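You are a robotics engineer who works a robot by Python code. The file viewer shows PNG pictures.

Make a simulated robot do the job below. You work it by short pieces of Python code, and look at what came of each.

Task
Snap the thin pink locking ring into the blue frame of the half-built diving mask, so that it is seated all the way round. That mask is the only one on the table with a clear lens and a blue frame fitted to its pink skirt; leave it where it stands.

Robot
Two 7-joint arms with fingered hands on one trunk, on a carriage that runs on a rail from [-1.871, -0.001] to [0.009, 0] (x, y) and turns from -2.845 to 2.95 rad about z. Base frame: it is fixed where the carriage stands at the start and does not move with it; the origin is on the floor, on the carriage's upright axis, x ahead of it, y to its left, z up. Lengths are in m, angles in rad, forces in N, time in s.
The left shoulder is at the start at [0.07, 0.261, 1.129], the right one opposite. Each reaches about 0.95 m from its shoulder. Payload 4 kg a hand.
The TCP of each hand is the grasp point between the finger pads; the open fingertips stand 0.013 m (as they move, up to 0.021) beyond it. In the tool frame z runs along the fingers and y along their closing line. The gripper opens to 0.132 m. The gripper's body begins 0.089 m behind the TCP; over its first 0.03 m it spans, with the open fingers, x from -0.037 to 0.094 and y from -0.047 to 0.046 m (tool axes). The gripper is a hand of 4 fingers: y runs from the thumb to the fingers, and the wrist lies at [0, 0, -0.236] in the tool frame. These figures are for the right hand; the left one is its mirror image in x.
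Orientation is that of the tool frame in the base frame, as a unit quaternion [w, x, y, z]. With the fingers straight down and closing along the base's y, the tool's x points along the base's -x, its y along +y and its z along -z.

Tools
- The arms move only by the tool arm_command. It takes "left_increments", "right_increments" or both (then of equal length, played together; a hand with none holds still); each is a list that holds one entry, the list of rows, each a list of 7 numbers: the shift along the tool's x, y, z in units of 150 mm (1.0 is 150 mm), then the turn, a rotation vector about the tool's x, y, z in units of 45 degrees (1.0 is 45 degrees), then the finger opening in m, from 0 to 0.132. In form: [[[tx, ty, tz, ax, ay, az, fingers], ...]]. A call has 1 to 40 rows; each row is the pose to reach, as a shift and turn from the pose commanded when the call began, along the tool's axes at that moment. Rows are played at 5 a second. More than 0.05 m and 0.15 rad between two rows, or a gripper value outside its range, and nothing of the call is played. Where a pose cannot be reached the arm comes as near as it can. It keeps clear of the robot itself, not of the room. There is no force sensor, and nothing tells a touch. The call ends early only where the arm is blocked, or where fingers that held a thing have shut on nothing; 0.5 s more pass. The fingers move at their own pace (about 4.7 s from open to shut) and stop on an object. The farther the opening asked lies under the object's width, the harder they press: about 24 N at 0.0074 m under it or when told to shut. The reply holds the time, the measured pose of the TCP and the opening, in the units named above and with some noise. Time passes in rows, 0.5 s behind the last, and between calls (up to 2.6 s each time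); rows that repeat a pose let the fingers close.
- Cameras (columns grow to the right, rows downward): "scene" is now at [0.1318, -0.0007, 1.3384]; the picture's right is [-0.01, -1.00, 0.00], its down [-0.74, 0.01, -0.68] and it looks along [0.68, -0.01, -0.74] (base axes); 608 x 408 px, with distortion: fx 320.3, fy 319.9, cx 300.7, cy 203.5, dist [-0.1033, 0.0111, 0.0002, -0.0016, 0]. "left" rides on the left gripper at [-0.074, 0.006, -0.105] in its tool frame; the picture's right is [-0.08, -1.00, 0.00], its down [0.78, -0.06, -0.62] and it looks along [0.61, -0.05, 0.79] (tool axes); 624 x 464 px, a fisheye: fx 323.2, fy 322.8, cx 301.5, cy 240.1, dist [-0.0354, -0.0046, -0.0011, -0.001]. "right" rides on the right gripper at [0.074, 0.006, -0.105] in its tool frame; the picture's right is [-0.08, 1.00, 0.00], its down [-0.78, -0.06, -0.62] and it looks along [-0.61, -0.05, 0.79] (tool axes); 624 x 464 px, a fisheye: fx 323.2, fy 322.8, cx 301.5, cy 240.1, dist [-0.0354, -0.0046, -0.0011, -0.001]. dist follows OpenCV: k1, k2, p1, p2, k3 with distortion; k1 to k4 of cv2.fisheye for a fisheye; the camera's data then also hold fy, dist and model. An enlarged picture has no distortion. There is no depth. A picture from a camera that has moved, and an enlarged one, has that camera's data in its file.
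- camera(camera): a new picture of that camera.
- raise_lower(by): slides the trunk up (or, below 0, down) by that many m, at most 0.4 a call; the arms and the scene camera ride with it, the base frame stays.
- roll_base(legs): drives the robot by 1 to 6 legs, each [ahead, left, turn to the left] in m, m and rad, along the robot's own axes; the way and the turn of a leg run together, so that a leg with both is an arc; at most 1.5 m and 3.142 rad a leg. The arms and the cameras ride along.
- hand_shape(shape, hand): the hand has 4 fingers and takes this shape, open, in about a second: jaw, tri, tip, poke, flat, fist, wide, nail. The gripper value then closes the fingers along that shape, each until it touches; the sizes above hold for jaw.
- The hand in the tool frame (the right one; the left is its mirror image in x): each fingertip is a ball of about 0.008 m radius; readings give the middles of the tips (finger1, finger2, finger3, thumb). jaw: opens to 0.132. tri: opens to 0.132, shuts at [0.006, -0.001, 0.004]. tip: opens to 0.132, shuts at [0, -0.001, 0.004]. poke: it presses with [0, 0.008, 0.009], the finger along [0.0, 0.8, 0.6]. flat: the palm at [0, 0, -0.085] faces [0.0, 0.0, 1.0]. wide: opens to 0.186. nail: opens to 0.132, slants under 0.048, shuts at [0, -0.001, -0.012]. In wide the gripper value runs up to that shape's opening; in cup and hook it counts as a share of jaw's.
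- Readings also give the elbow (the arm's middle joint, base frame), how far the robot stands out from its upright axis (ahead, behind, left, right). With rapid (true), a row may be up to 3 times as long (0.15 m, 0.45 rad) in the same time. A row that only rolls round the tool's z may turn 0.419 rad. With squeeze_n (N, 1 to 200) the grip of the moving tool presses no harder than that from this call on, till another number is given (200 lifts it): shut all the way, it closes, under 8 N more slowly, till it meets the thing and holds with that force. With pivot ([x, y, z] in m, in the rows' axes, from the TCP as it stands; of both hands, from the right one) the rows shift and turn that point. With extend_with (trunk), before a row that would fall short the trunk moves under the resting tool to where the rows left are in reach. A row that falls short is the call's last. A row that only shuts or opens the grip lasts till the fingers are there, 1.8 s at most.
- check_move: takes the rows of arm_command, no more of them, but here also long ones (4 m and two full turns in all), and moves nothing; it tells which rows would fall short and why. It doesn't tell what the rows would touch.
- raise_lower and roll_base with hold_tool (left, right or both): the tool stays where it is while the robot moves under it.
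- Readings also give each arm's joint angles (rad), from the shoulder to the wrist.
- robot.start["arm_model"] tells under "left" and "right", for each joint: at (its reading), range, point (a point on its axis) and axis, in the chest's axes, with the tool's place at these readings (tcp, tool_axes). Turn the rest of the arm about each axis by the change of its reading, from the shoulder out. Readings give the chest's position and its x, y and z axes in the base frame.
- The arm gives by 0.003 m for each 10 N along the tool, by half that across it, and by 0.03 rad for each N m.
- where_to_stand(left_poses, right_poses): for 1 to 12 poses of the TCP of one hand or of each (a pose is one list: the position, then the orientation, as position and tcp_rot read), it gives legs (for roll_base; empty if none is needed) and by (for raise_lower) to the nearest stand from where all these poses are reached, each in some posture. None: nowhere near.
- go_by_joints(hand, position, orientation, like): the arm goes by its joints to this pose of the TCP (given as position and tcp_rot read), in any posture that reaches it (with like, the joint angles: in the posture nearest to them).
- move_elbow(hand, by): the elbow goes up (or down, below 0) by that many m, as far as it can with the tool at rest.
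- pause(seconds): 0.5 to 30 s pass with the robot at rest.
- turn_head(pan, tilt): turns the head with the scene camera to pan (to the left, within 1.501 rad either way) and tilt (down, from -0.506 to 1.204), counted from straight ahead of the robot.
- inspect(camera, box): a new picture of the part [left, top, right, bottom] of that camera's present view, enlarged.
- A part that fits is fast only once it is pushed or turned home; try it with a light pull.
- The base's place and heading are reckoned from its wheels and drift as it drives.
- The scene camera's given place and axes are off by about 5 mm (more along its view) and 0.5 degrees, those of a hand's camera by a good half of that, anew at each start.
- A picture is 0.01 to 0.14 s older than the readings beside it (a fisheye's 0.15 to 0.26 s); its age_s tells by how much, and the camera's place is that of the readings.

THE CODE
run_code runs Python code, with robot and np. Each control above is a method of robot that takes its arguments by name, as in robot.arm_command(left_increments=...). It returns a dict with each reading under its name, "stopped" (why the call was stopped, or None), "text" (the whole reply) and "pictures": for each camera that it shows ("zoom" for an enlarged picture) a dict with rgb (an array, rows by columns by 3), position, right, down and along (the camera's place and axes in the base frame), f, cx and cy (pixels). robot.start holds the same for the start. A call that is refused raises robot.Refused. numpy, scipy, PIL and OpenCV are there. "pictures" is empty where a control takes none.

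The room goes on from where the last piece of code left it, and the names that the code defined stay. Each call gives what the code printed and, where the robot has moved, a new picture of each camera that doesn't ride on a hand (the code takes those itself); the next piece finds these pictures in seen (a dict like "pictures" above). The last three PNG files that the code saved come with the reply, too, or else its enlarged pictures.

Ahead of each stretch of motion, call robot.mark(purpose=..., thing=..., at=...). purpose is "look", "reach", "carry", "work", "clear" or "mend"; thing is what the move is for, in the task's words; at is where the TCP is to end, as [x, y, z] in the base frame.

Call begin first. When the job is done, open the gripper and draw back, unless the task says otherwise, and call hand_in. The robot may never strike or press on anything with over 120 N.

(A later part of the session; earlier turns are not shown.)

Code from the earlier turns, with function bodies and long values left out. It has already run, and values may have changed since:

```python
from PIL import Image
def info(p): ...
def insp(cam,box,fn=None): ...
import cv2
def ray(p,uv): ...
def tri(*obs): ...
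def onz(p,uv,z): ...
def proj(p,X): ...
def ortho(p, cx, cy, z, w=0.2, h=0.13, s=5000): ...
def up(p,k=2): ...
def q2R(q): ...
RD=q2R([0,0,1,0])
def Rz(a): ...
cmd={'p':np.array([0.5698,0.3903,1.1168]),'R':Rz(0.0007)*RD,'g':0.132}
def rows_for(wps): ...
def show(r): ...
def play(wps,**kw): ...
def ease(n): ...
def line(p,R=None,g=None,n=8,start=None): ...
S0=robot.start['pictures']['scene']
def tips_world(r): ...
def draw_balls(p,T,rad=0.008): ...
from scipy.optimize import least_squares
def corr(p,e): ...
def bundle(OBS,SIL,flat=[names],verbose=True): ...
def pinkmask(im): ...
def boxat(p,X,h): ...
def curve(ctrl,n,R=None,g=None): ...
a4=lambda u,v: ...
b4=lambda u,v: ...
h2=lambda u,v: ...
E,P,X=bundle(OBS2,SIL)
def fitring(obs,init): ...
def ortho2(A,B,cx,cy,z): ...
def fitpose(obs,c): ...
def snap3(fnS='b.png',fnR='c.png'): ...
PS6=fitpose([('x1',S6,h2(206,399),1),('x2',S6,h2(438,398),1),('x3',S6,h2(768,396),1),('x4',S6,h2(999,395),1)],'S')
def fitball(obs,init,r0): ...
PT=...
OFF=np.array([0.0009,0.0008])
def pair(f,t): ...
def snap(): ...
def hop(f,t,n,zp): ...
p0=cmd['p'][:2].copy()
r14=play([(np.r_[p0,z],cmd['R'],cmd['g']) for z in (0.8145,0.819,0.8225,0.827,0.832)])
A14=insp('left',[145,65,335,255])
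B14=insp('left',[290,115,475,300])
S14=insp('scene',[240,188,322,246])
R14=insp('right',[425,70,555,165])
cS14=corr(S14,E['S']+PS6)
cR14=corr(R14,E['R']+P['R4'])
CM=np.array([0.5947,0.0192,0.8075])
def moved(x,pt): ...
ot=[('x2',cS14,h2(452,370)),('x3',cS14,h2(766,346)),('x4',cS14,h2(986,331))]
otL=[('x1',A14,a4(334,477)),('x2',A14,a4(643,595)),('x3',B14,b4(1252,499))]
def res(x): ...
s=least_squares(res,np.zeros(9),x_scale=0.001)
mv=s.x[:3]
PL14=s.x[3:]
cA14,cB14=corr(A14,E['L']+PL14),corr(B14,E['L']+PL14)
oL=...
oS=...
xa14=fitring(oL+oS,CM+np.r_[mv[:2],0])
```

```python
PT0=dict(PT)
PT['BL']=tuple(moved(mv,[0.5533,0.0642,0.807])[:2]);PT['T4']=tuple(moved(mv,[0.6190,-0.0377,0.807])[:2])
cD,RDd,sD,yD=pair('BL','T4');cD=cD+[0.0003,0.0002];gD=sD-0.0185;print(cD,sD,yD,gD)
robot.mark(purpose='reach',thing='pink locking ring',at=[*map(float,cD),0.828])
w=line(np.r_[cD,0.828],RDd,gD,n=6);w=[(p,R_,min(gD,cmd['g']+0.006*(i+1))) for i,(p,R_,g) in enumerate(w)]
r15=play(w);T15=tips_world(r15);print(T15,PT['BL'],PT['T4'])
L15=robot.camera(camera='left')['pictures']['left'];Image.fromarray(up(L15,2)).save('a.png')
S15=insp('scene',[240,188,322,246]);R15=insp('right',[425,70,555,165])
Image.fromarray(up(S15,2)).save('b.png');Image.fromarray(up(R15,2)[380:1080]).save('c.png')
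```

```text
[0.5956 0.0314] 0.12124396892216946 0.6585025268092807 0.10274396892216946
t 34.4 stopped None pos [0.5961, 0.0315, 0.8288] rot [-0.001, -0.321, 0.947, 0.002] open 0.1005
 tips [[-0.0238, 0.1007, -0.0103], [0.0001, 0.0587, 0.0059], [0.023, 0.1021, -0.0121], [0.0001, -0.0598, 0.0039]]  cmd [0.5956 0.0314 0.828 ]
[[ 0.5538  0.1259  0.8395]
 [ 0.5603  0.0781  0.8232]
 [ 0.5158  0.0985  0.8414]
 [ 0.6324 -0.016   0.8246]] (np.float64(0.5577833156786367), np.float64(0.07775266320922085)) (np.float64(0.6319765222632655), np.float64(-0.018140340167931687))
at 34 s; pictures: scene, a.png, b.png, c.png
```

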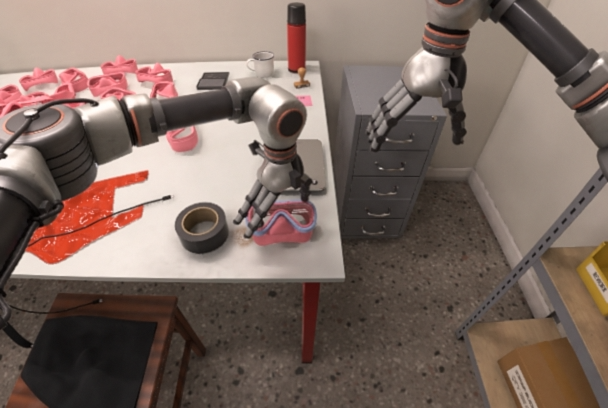

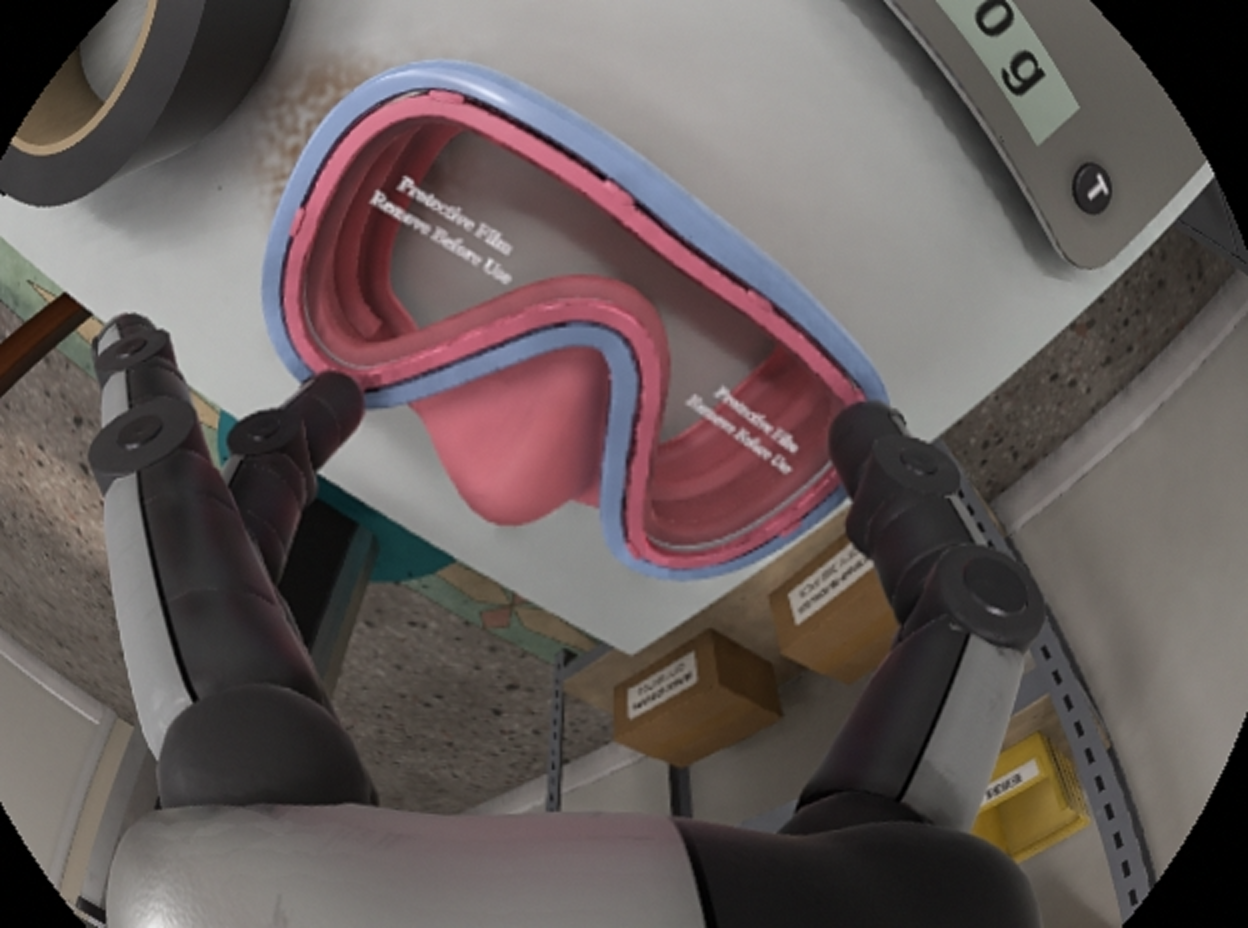

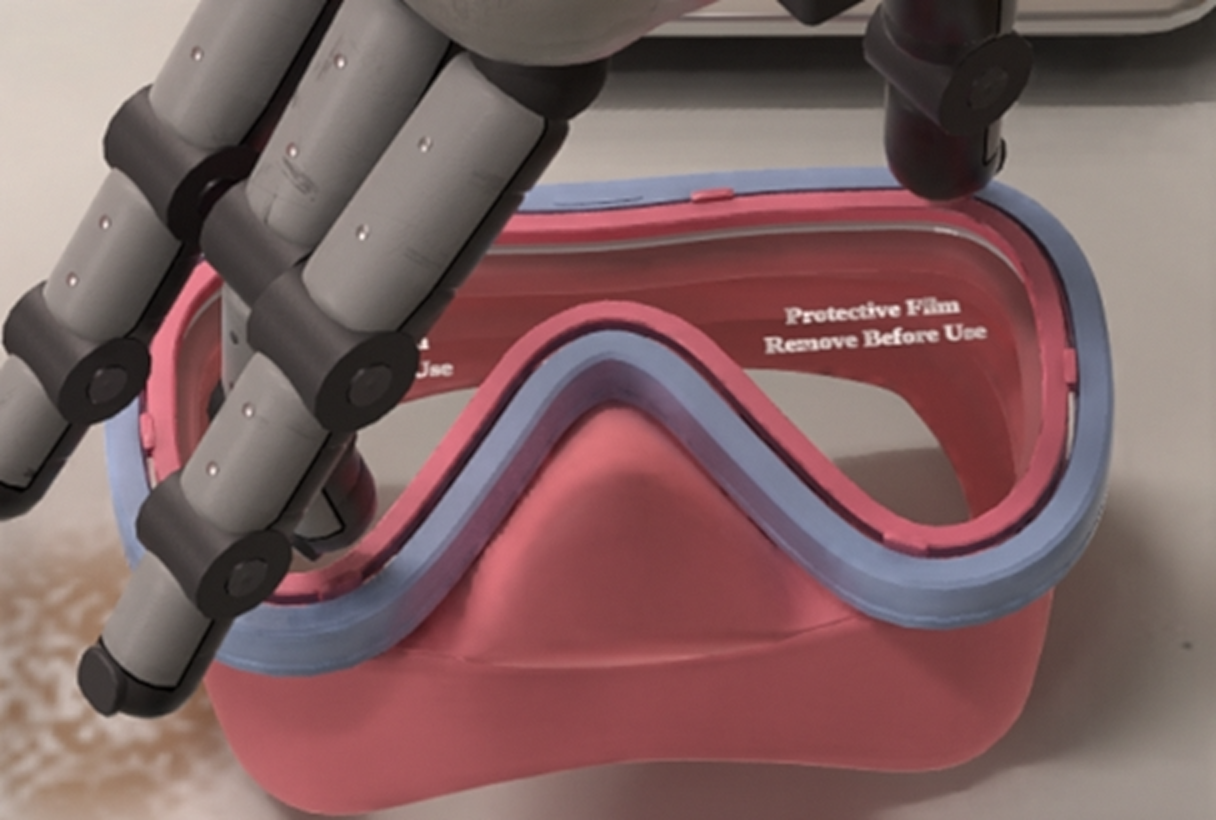

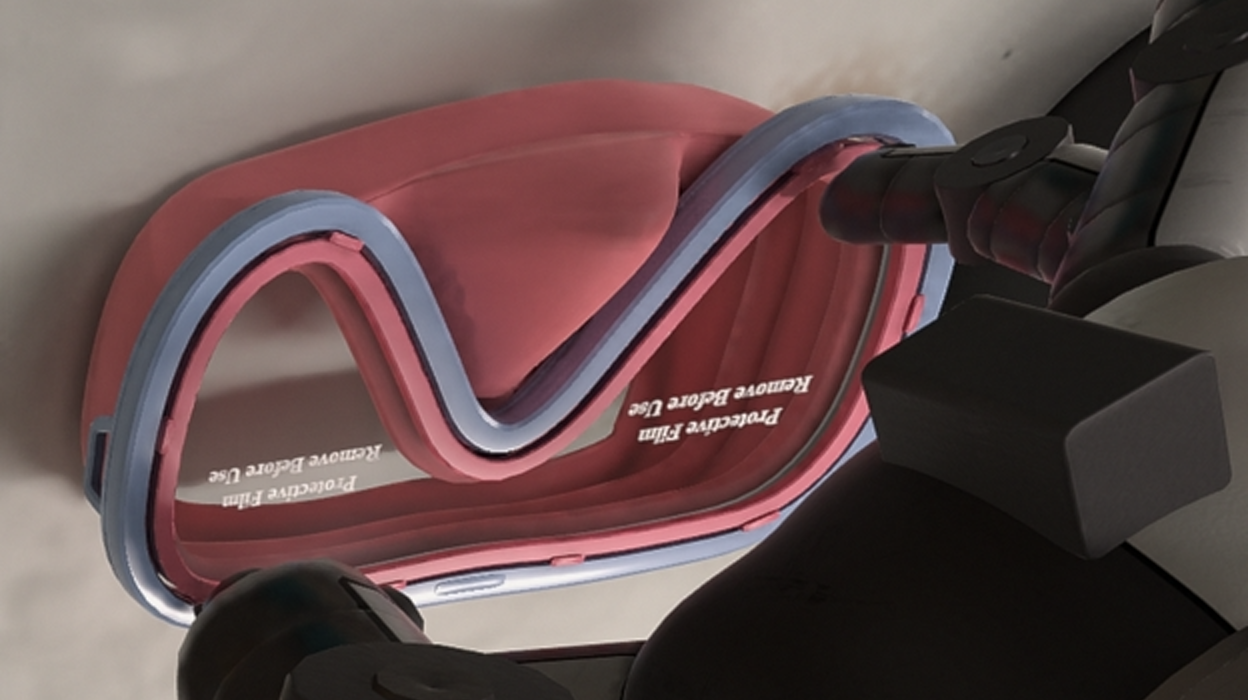

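```python
X0=dict(X)
for n in ('x1','x2','x3','x4'): X[n+'m']=moved(mv,X0[n])
PL15=fitpose([('x1m',L15,h2(372,197),0.7),('x2m',L15,h2(510,280),0.7),('x3m',L15,h2(687,400),0.7),('x4m',L15,h2(790,470),0.7)],'L')
cL15=corr(L15,E['L']+PL15);cS15=corr(S15,E['S']+PS6)
bf=fitball([(cL15,[h2(*x) for x in [(328,371),(346,374),(360,386),(365,405)]]),(cS15,[h2(*x) for x in [(376,495),(372,522),(355,542),(330,551)]])],T15[1],0.008)
bt=fitball([(cL15,[h2(*x) for x in [(829,440),(834,418),(850,405),(870,402),(886,405)]]),(cS15,[h2(*x) for x in [(885,150),(893,176),(915,194),(945,200),(975,193)]])],T15[3],0.009)
print(np.array(PT['BL'])-bf[:2],np.array(PT['T4'])-bt[:2])
```

```text
pose L [ 0.0004 -0.0008 -0.0002  0.0004  0.0001  0.0003] 6.378291283456756
[0.5593 0.0772 0.8218 0.0079] 0.5312654602368685 vs reading [-0.001  -0.0008 -0.0013]
[ 0.6319 -0.017   0.8224  0.0092] 4.32756659942678 vs reading [-0.0005 -0.001  -0.0023]
[-0.0015  0.0005] [ 0.0001 -0.0011]
at 34 s; pictures: none, as the robot has not moved
```

```python
cD2=cD+[-0.0006,-0.0003];gD2=gD+0.003
robot.mark(purpose='work',thing='pink locking ring',at=[*map(float,cD2),0.8095])
r16=play([(np.r_[cD2,z],RDd,gD2) for z in (0.8265,0.824,0.821,0.818,0.815,0.812,0.8095)])
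print(tips_world(r16))
L16=robot.camera(camera='left')['pictures']['left'];Image.fromarray(up(L16,2)).save('a.png')
S16=insp('scene',[240,188,322,246]);R16=insp('right',[425,70,555,165])
Image.fromarray(up(S16,2)).save('b.png');Image.fromarray(up(R16,2)[380:1080]).save('c.png')
```

```text
t 36.3 stopped None pos [0.5943, 0.0299, 0.8207] rot [0.002, -0.322, 0.947, -0.002] open 0.1047
 tips [[-0.0238, 0.1007, -0.0103], [-0.0008, 0.0622, 0.0027], [0.023, 0.1021, -0.0121], [0.0008, -0.0625, 0.0034]]  cmd [0.595  0.0311 0.8095]
[[ 0.5517  0.1243  0.8305]
 [ 0.557   0.0797  0.8177]
 [ 0.5138  0.0968  0.8322]
 [ 0.6318 -0.0201  0.8176]]
at 36 s; pictures: scene, a.png, b.png, c.png
```

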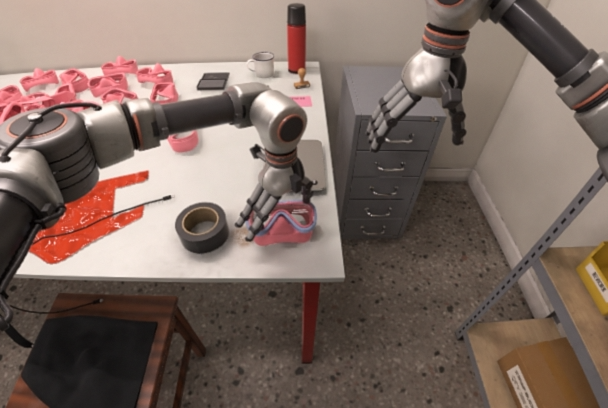

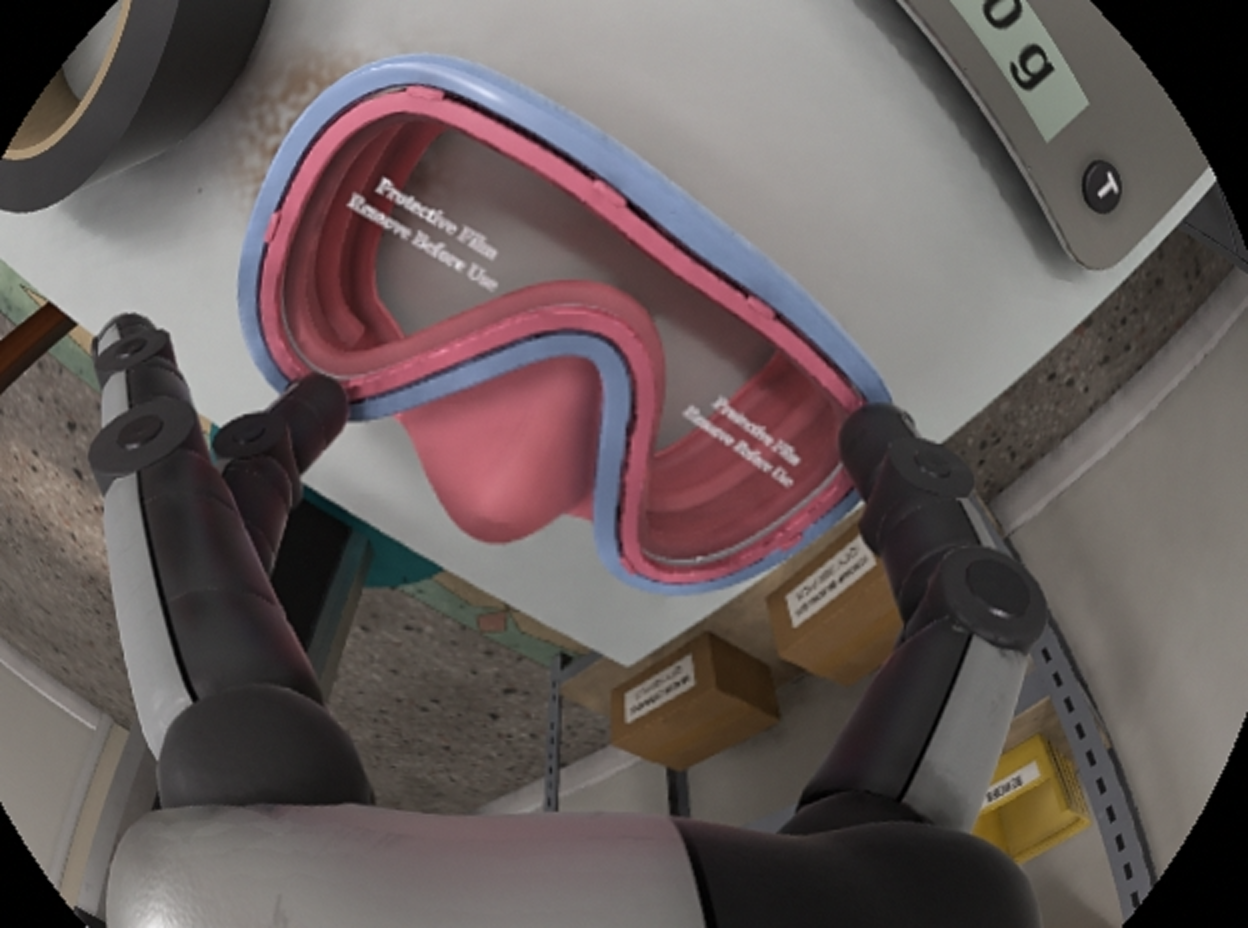

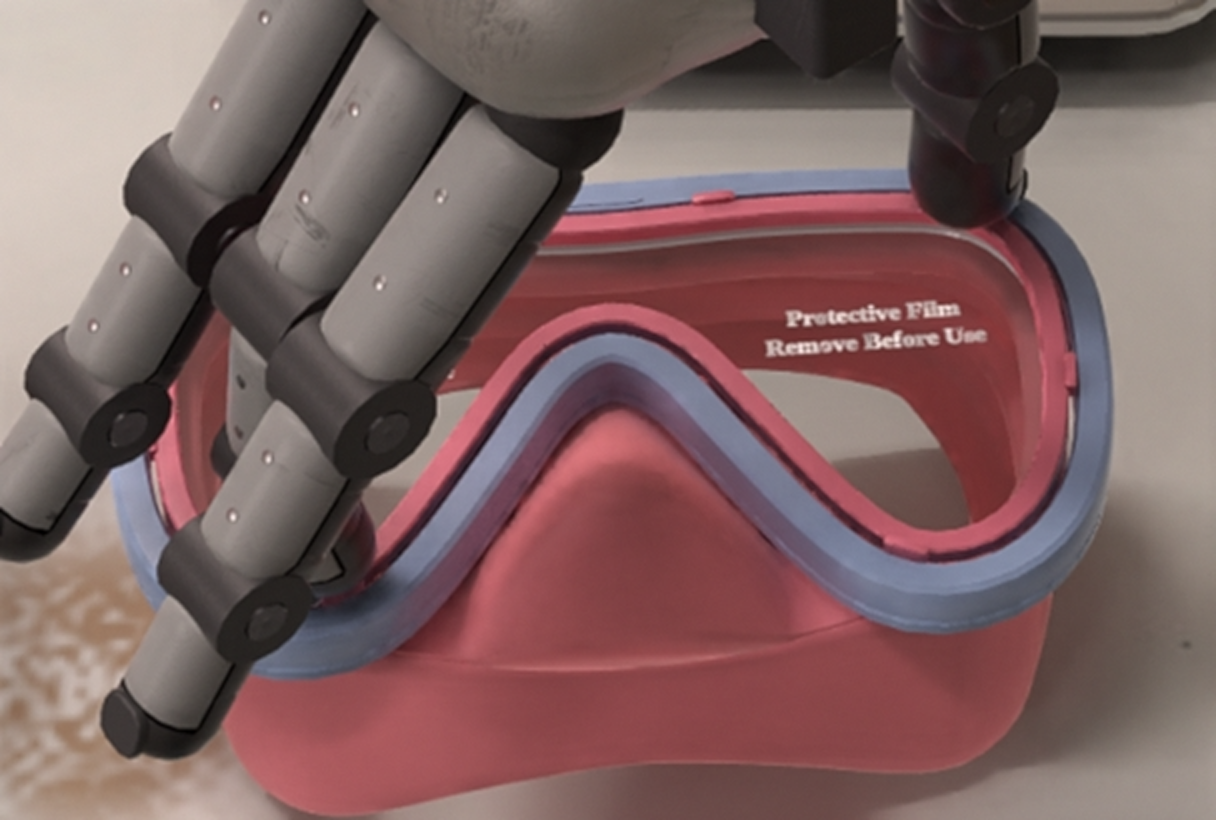

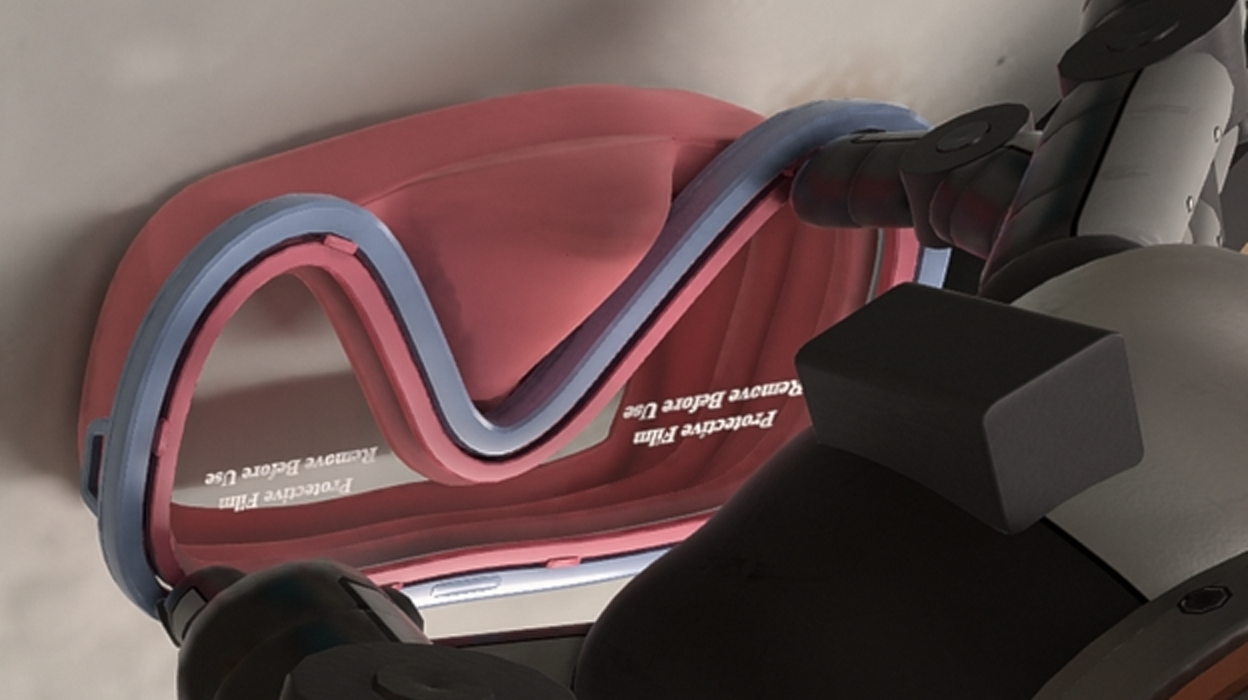

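```python
G0=np.array([0.591,0.0192,0.7995]);G1=moved(mv,G0)+np.r_[OFF,0];RG=Rz(mv[2])*RD
robot.mark(purpose='mend',thing='half-built diving mask',at=G1.tolist())
p0=cmd['p'][:2].copy();g=cmd['g']
w=[(np.r_[p0,z],RDd,g) for z in (0.815,0.8205,0.826)]
for s_,z,gg in zip((0.1,0.33,0.58,0.83,1.0),(0.830,0.832,0.832,0.831,0.830),(0.111,0.117,0.123,0.129,0.132)): w.append((np.r_[p0+(G1[:2]-p0)*s_,z],Rz(yD+(mv[2]-yD)*s_)*RD,gg))
r17=play(w)
S17=insp('scene',[240,188,322,246])
gg=lambda p:cv2.cvtColor(p['rgb'],cv2.COLOR_RGB2GRAY).astype(np.float32)[230:410,250:560]
sh=cv2.phaseCorrelate(gg(S14),gg(S17));print(sh)
if np.hypot(*sh[0])<6 and sh[1]>0.2:
    r=robot.hand_shape(shape='wide',hand='left');show(r);cmd['g']=0.186
    r18=play(line(G1,RG,0.170,n=5));print(tips_world(r18))
L18=robot.camera(camera='left')['pictures']['left'];Image.fromarray(up(L18,2)).save('a.png')
S18=insp('scene',[230,180,335,252]);Image.fromarray(up(S18,2)).save('b.png')
```

```text
t 38.3 stopped None pos [0.5997, 0.0369, 0.8307] rot [0.0, -0.044, 0.999, 0.002] open 0.1313
 tips [[-0.0238, 0.1007, -0.0103], [-0.0001, 0.0733, 0.0048], [0.023, 0.1021, -0.0121], [0.0008, -0.0766, 0.0031]]  cmd [0.6001 0.037  0.83  ]
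((0.060297647273529265, 0.09869542995333802), 0.9401613725556268)
t 39.2 stopped None pos [0.5997, 0.0369, 0.8308] rot [0.0, -0.045, 0.999, 0.002] open 0.1847
 tips [[-0.023, 0.0989, -0.0093], [0.0007, 0.1009, -0.0124], [0.0225, 0.1016, -0.0122], [0.0002, -0.101, -0.0146]]  cmd [0.6001 0.037  0.83  ]
t 40.6 stopped None pos [0.5985, 0.0364, 0.7994] rot [0.0, -0.044, 0.999, 0.002] open 0.1707
 tips [[-0.0234, 0.092, -0.0072], [0.0006, 0.0924, -0.0065], [0.0226, 0.092, -0.0059], [0.0003, -0.0941, -0.0091]]  cmd [0.6001 0.037  0.7995]
[[ 0.6137  0.1301  0.807 ]
 [ 0.5898  0.1284  0.8063]
 [ 0.5679  0.126   0.8057]
 [ 0.6065 -0.0574  0.8081]]
at 41 s; pictures: scene, a.png, b.png
```

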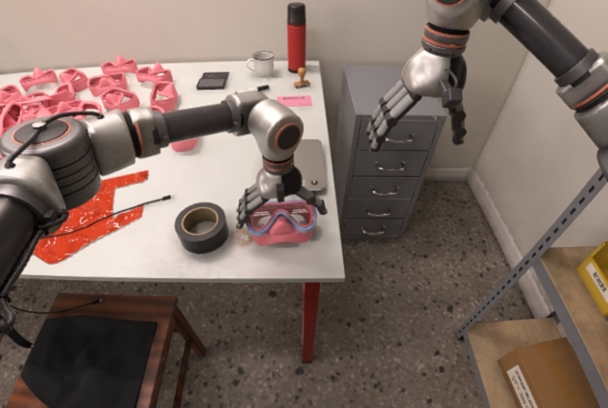

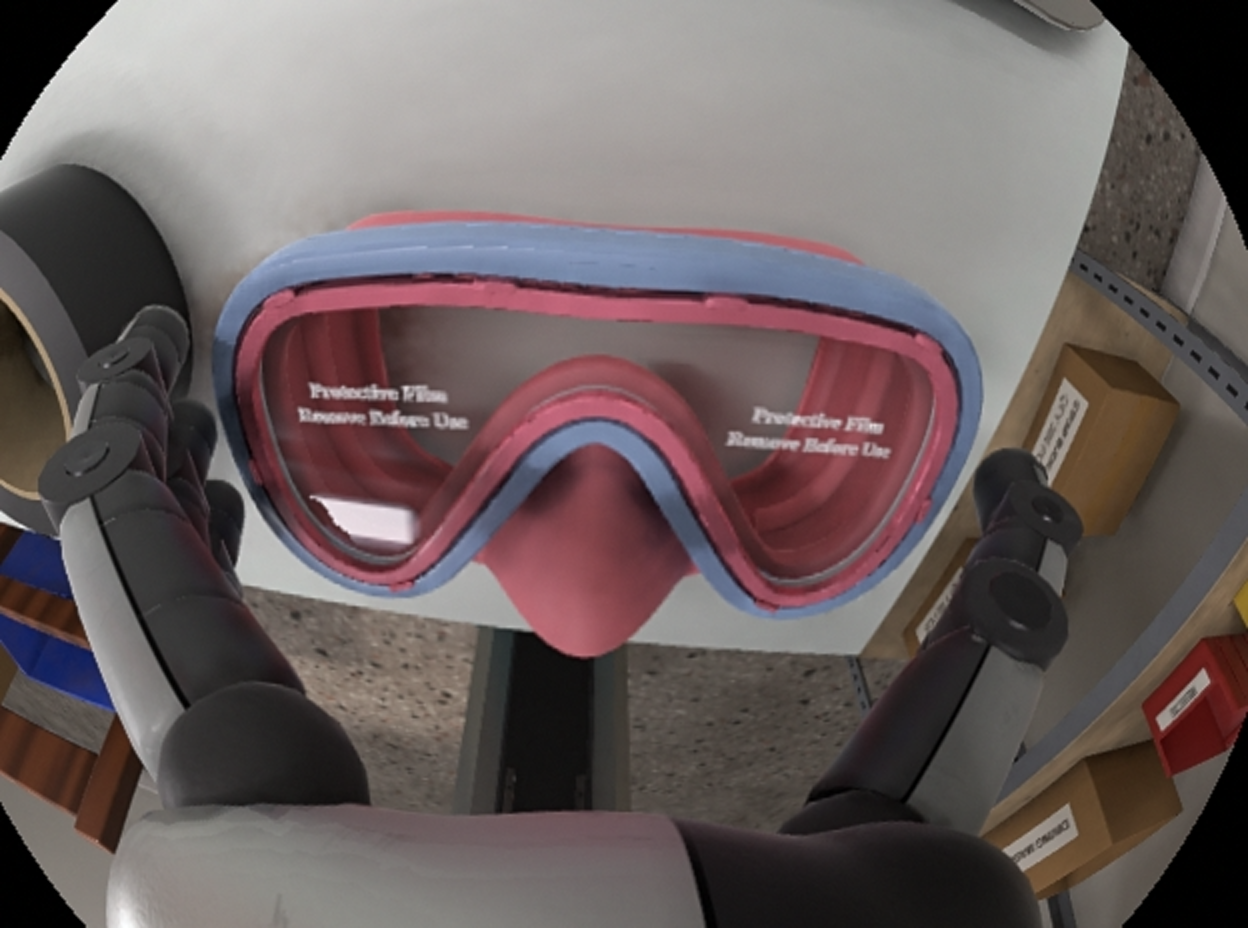

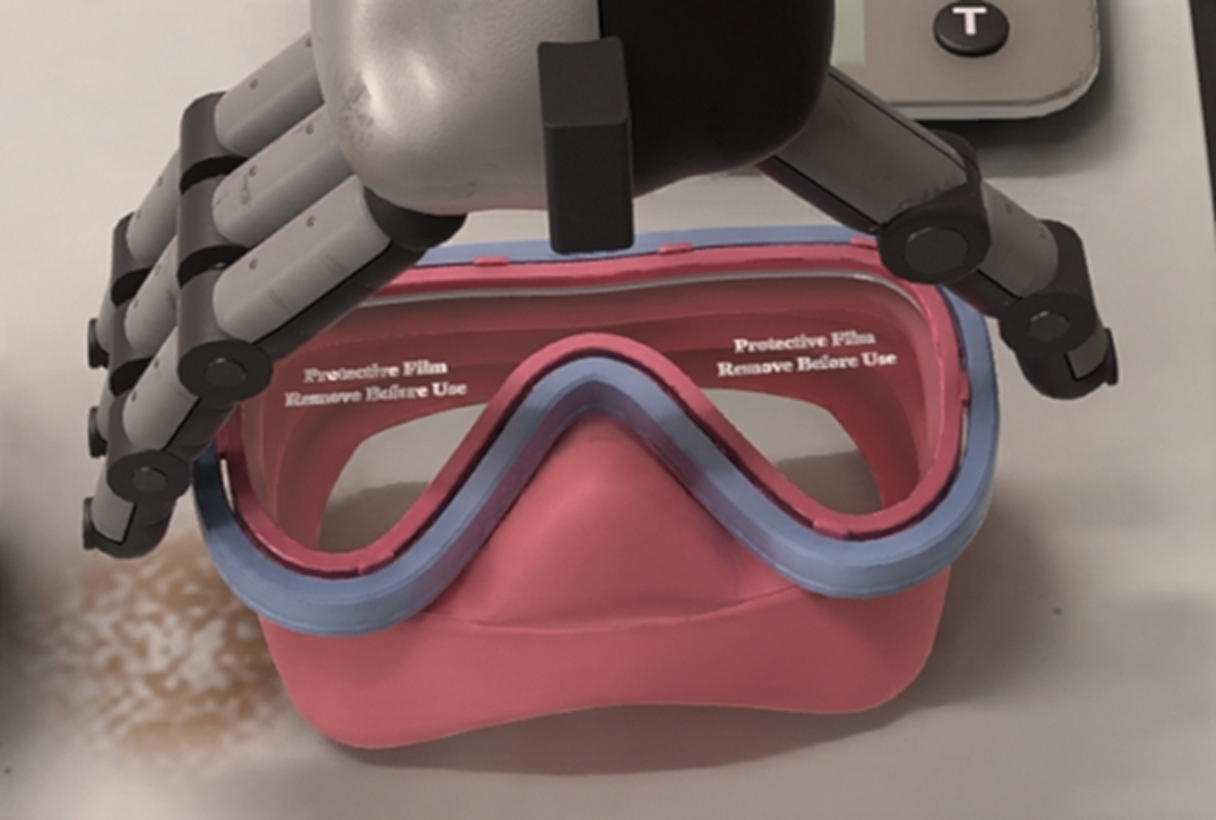

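```python
G1b=G1+[0,0,-0.0025];GT=G0+np.r_[OFF,0]+[0,0.0018,-0.002]
robot.mark(purpose='mend',thing='half-built diving mask',at=GT.tolist())
w=[(G1b,RG,0.170),(G1b,RG,0.146),(G1b,RG,0.146)]+line(GT,RD,0.146,n=6,start=(G1b,RG,0.146))
r19=play(w,squeeze_n=6);print(tips_world(r19))
L19=robot.camera(camera='left')['pictures']['left'];Image.fromarray(up(L19,2)).save('a.png')
S19=insp('scene',[248,188,330,244]);im=up(S19,2)
for n in ('x1','x2','x3','x4'):
    u,v=proj(corr(S19,E['S']+PS6),X0[n])[0]*2+0.5;cv2.drawMarker(im,(int(u),int(v)),(0,255,0),cv2.MARKER_CROSS,12,1)
Image.fromarray(im).save('b.png')
```

```text
t 43.2 stopped None pos [0.592, 0.0225, 0.7985] rot [0.001, 0.0, 1.0, 0.001] open 0.1554
 tips [[-0.0233, 0.0868, -0.0022], [-0.0001, 0.0883, -0.0027], [0.023, 0.0844, -0.0023], [0.0001, -0.0878, -0.0039]]  cmd [0.5919 0.0218 0.7975]
[[ 0.6153  0.1093  0.8009]
 [ 0.5921  0.1108  0.8014]
 [ 0.569   0.1069  0.8009]
 [ 0.5919 -0.0653  0.8022]]
at 43 s; pictures: scene, a.png, b.png
```

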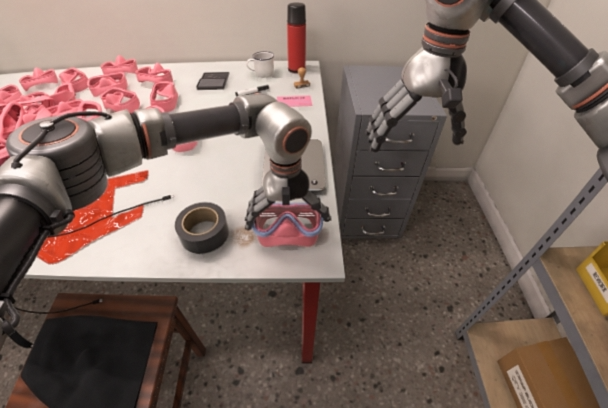

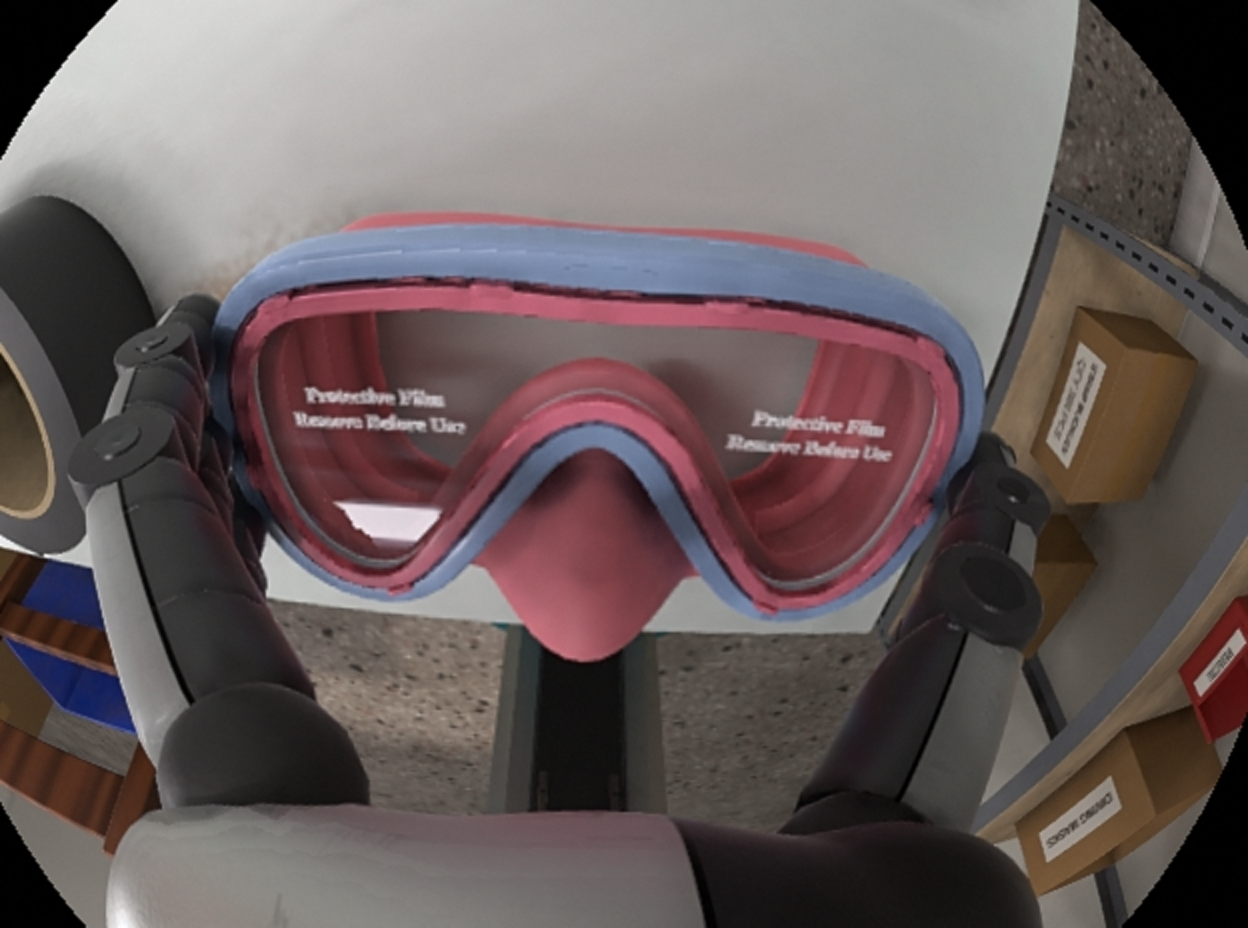

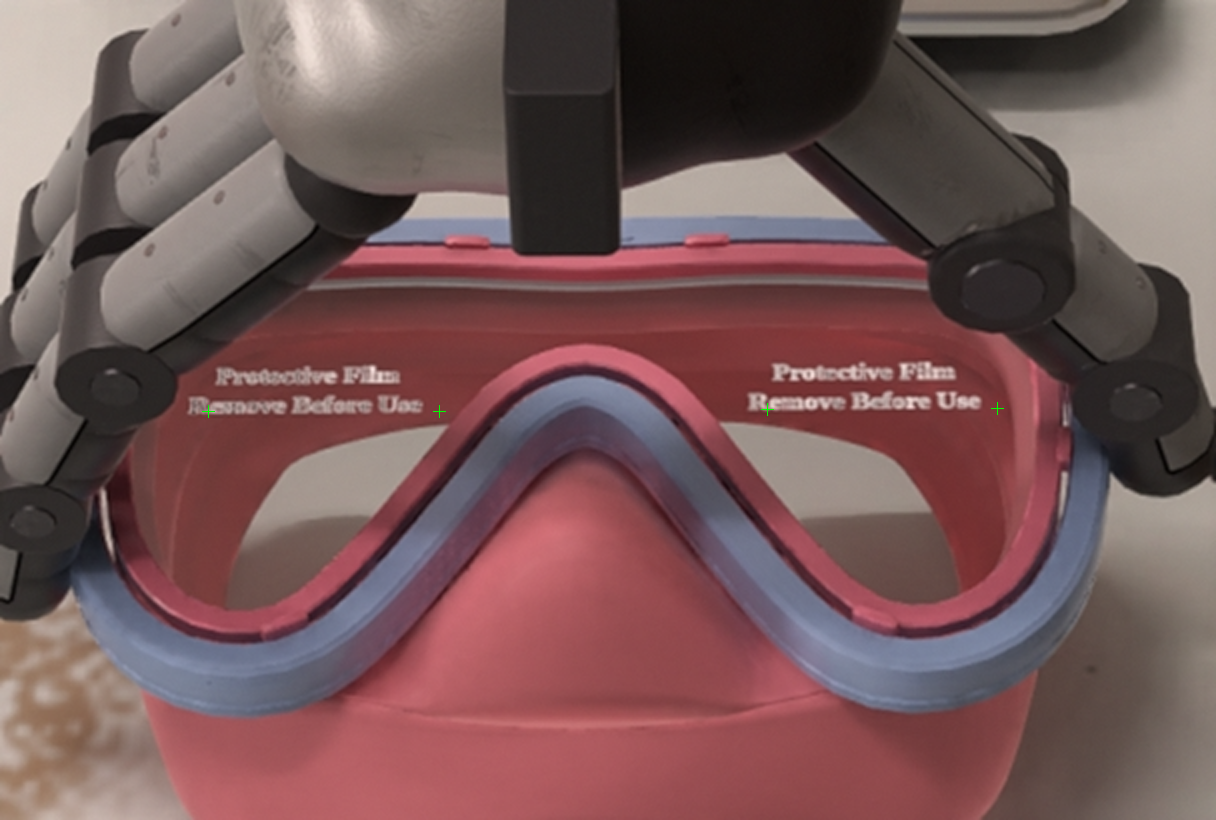

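```python
end=[0.585,0.05,0.95]
robot.mark(purpose='clear',thing='half-built diving mask',at=end)
p=cmd['p']+[0,0,-0.0005]
w=[(p,RD,0.146),(p,RD,0.182)]
w+=[(q,R_,0.182) for q,R_,_ in curve([[p[0],p[1],0.85],[p[0],p[1],0.90],end],7)]
r20=play(w)
A20=insp('left',[255,55,455,200]);Image.fromarray(up(A20,2)).save('a.png')
S20=insp('scene',[248,192,330,252]);Image.fromarray(up(S20,2)).save('b.png')
R20=insp('right',[420,65,550,160]);Image.fromarray(up(R20,2)).save('c.png')
```

```text
t 46.4 stopped None pos [0.5844, 0.0495, 0.9511] rot [0.001, 0.0, 1.0, 0.0] open 0.1823
 tips [[-0.0226, 0.0978, -0.01], [0.0003, 0.1002, -0.0105], [0.0223, 0.1001, -0.0117], [-0.0009, -0.1002, -0.015]]  cmd [0.585 0.05  0.95 ]
at 46 s; pictures: scene, a.png, b.png, c.png
```

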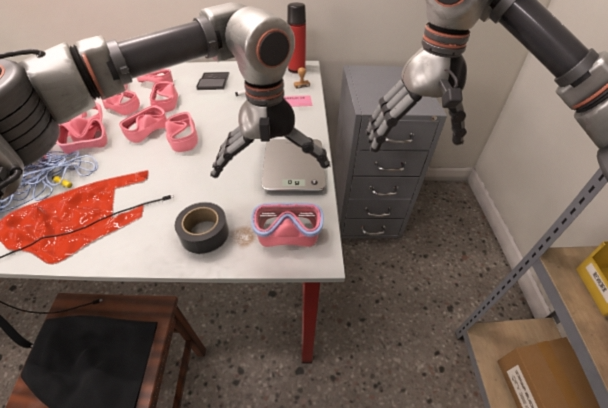

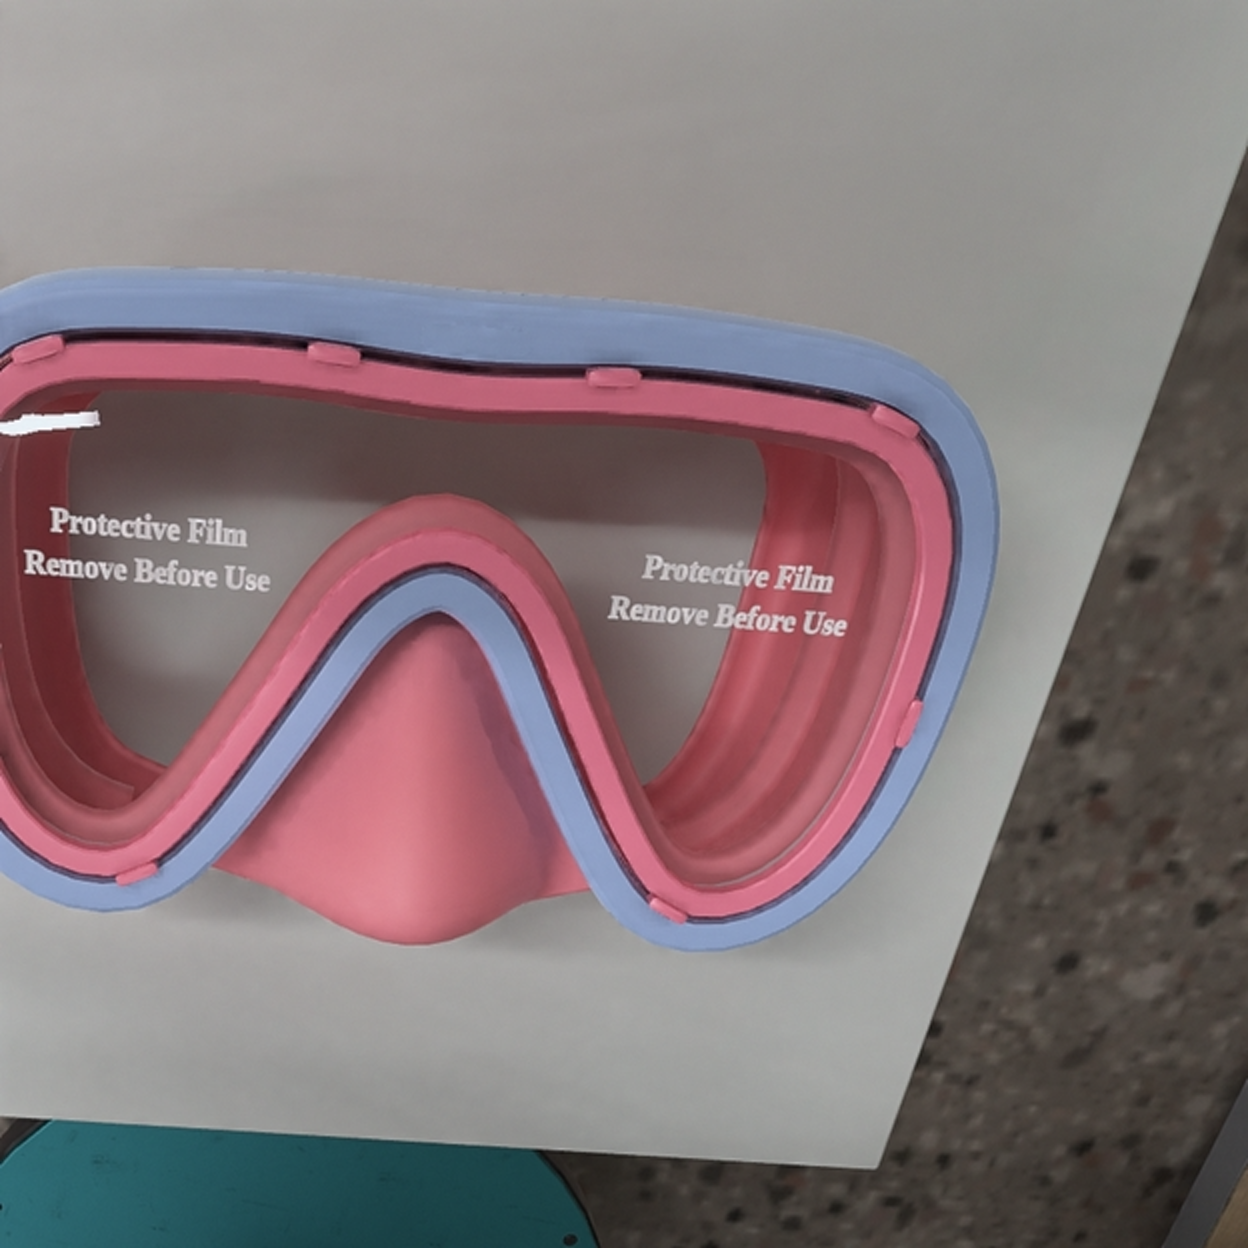

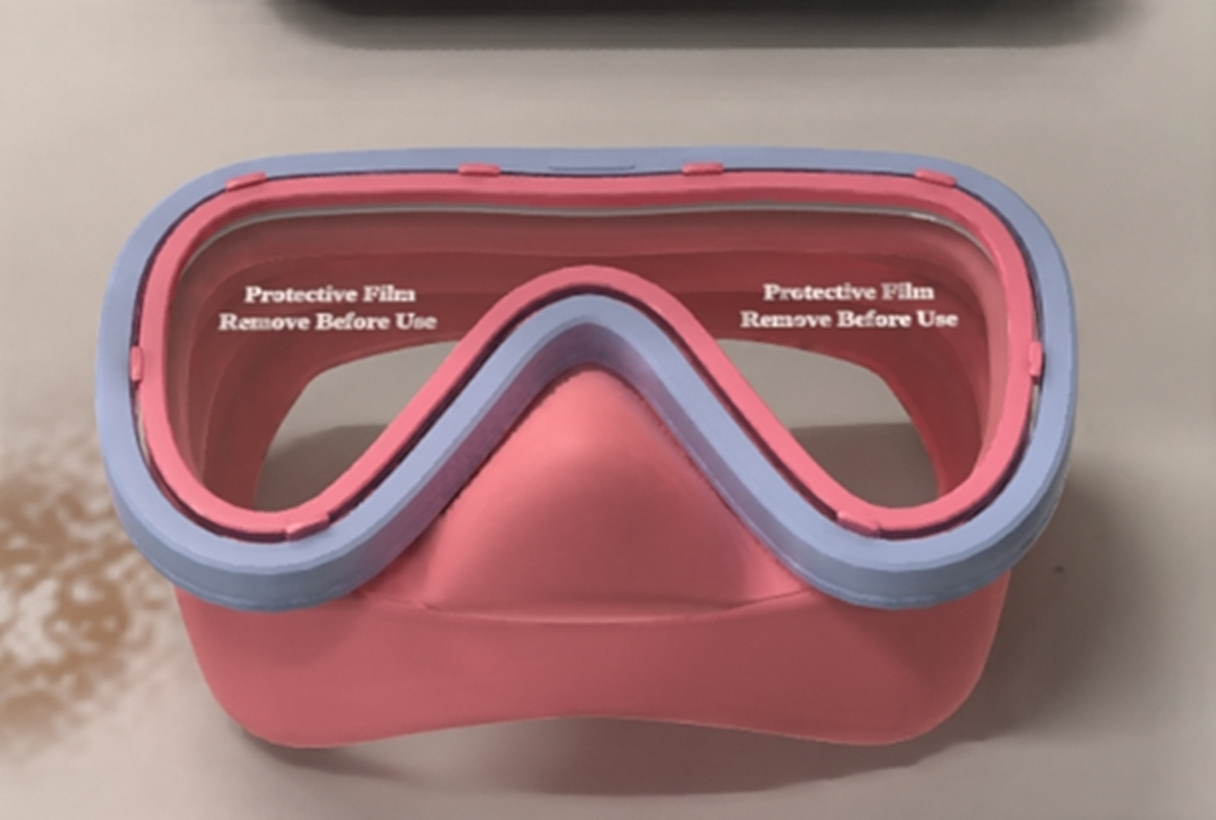

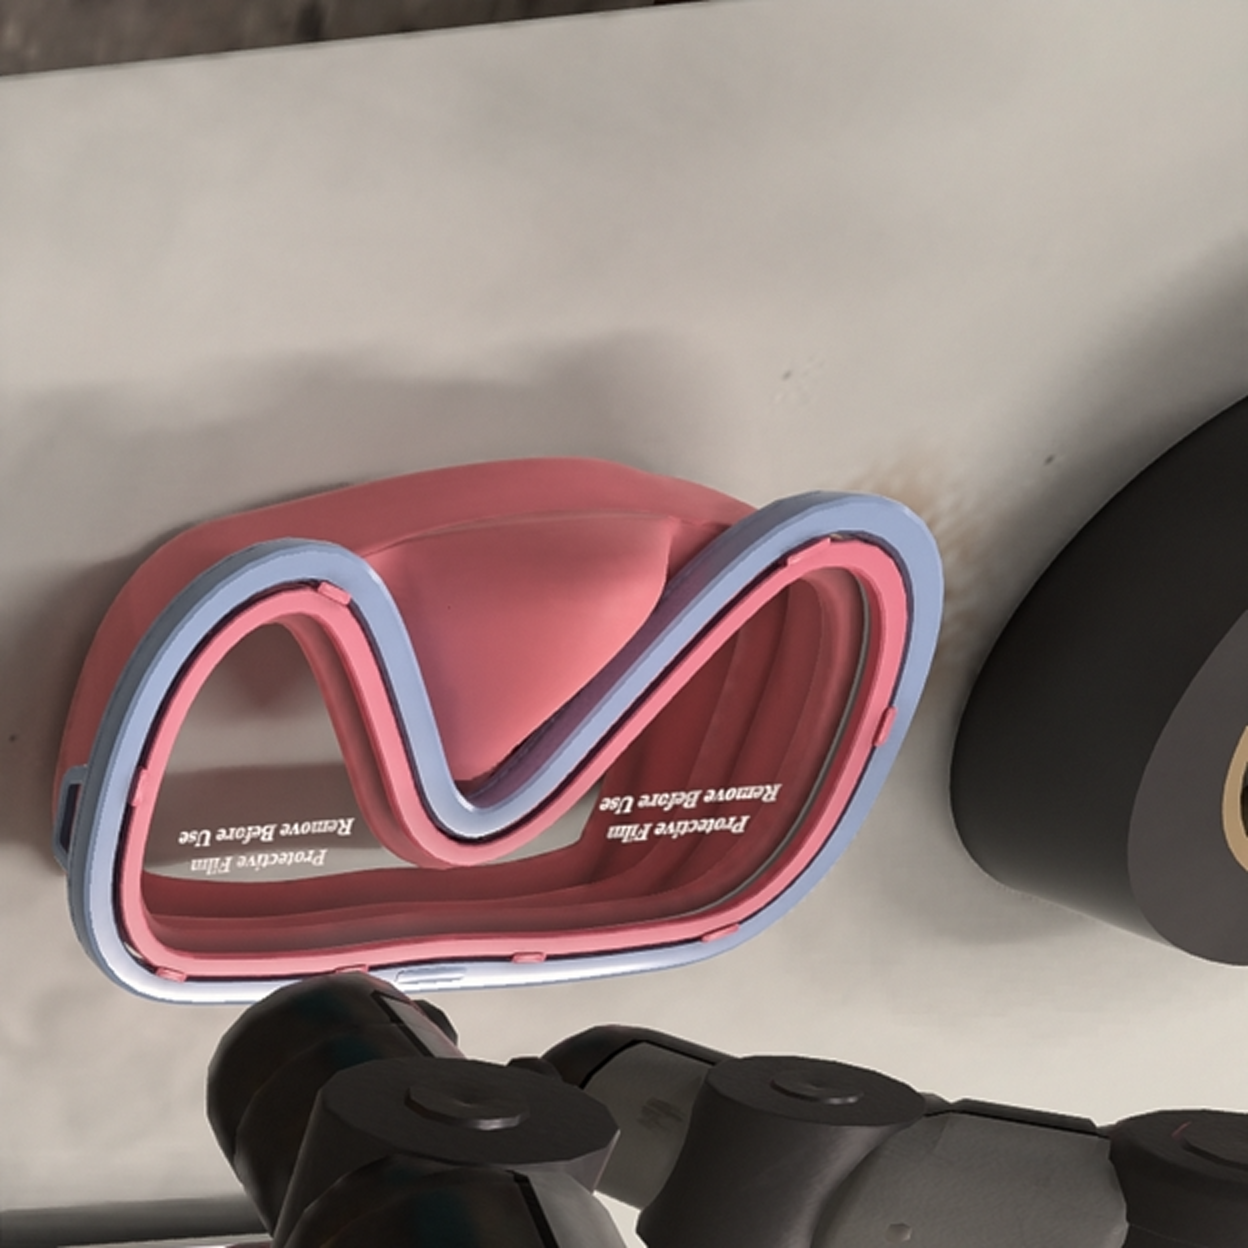

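```python
cS20=corr(S20,E['S']+PS6)
ot=[('x1',cS20,h2(221,322)),('x2',cS20,h2(436,322)),('x3',cS20,h2(742,319)),('x4',cS20,h2(957,319))]
otL=[('x1',A20,h2(27,563)),('x2',A20,h2(269,582)),('x3',A20,h2(612,608)),('x4',A20,h2(846,627))]
s=least_squares(res,np.zeros(9),x_scale=0.001);mv2=s.x[:3];print('mask shift',mv2,2*s.cost)
cA20=corr(A20,E['L']+s.x[3:])
o=[(n,cA20,h2(*uv),1.5) for n,uv in [('T1',(37,350)),('T2',(333,354)),('T3',(613,377)),('T4',(896,421)),('TR',(908,723)),('BL',(137,875)),('BR',(668,910))]]
o+=[(n,cS20,h2(*uv),1.5) for n,uv in [('T1',(246,181)),('T2',(480,170)),('T3',(702,169)),('T4',(935,177)),('TL',(136,364)),('TR',(1036,360)),('BL',(307,525)),('BR',(857,522))]]
xf=fitring(o,CM+np.r_[mv2[:2],0]);print('ring relative to seat',xf[:3]-moved(mv2,CM),xf[3:]-[0,0,mv2[2]])
Image.fromarray(np.vstack([S0['rgb'],seen['scene']['rgb']])).save('a.png')
```

```text
mask shift [ 0.0017  0.0025 -0.0008] 8.974366960739781
ring [ 0.5964  0.0218  0.8079  0.0002 -0.0113 -0.0016] cost 5.450176259956222 30 sd [0.0001 0.0001 0.0002 0.0048 0.0075 0.0022]
ring relative to seat [0.     0.0001 0.0004] [ 0.0002 -0.0113 -0.0008]
at 46 s; pictures: a.png
```

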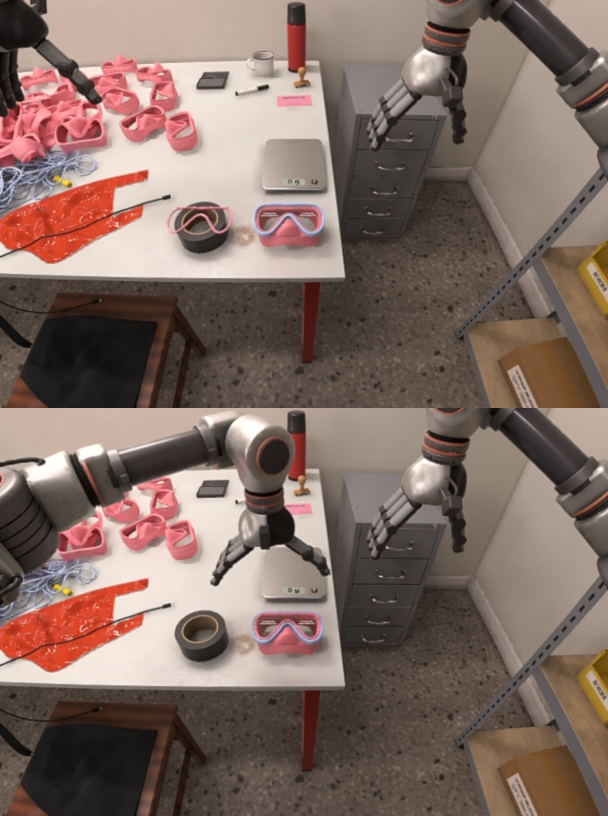

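Request:
hand_in()

```text
Handed in.
```

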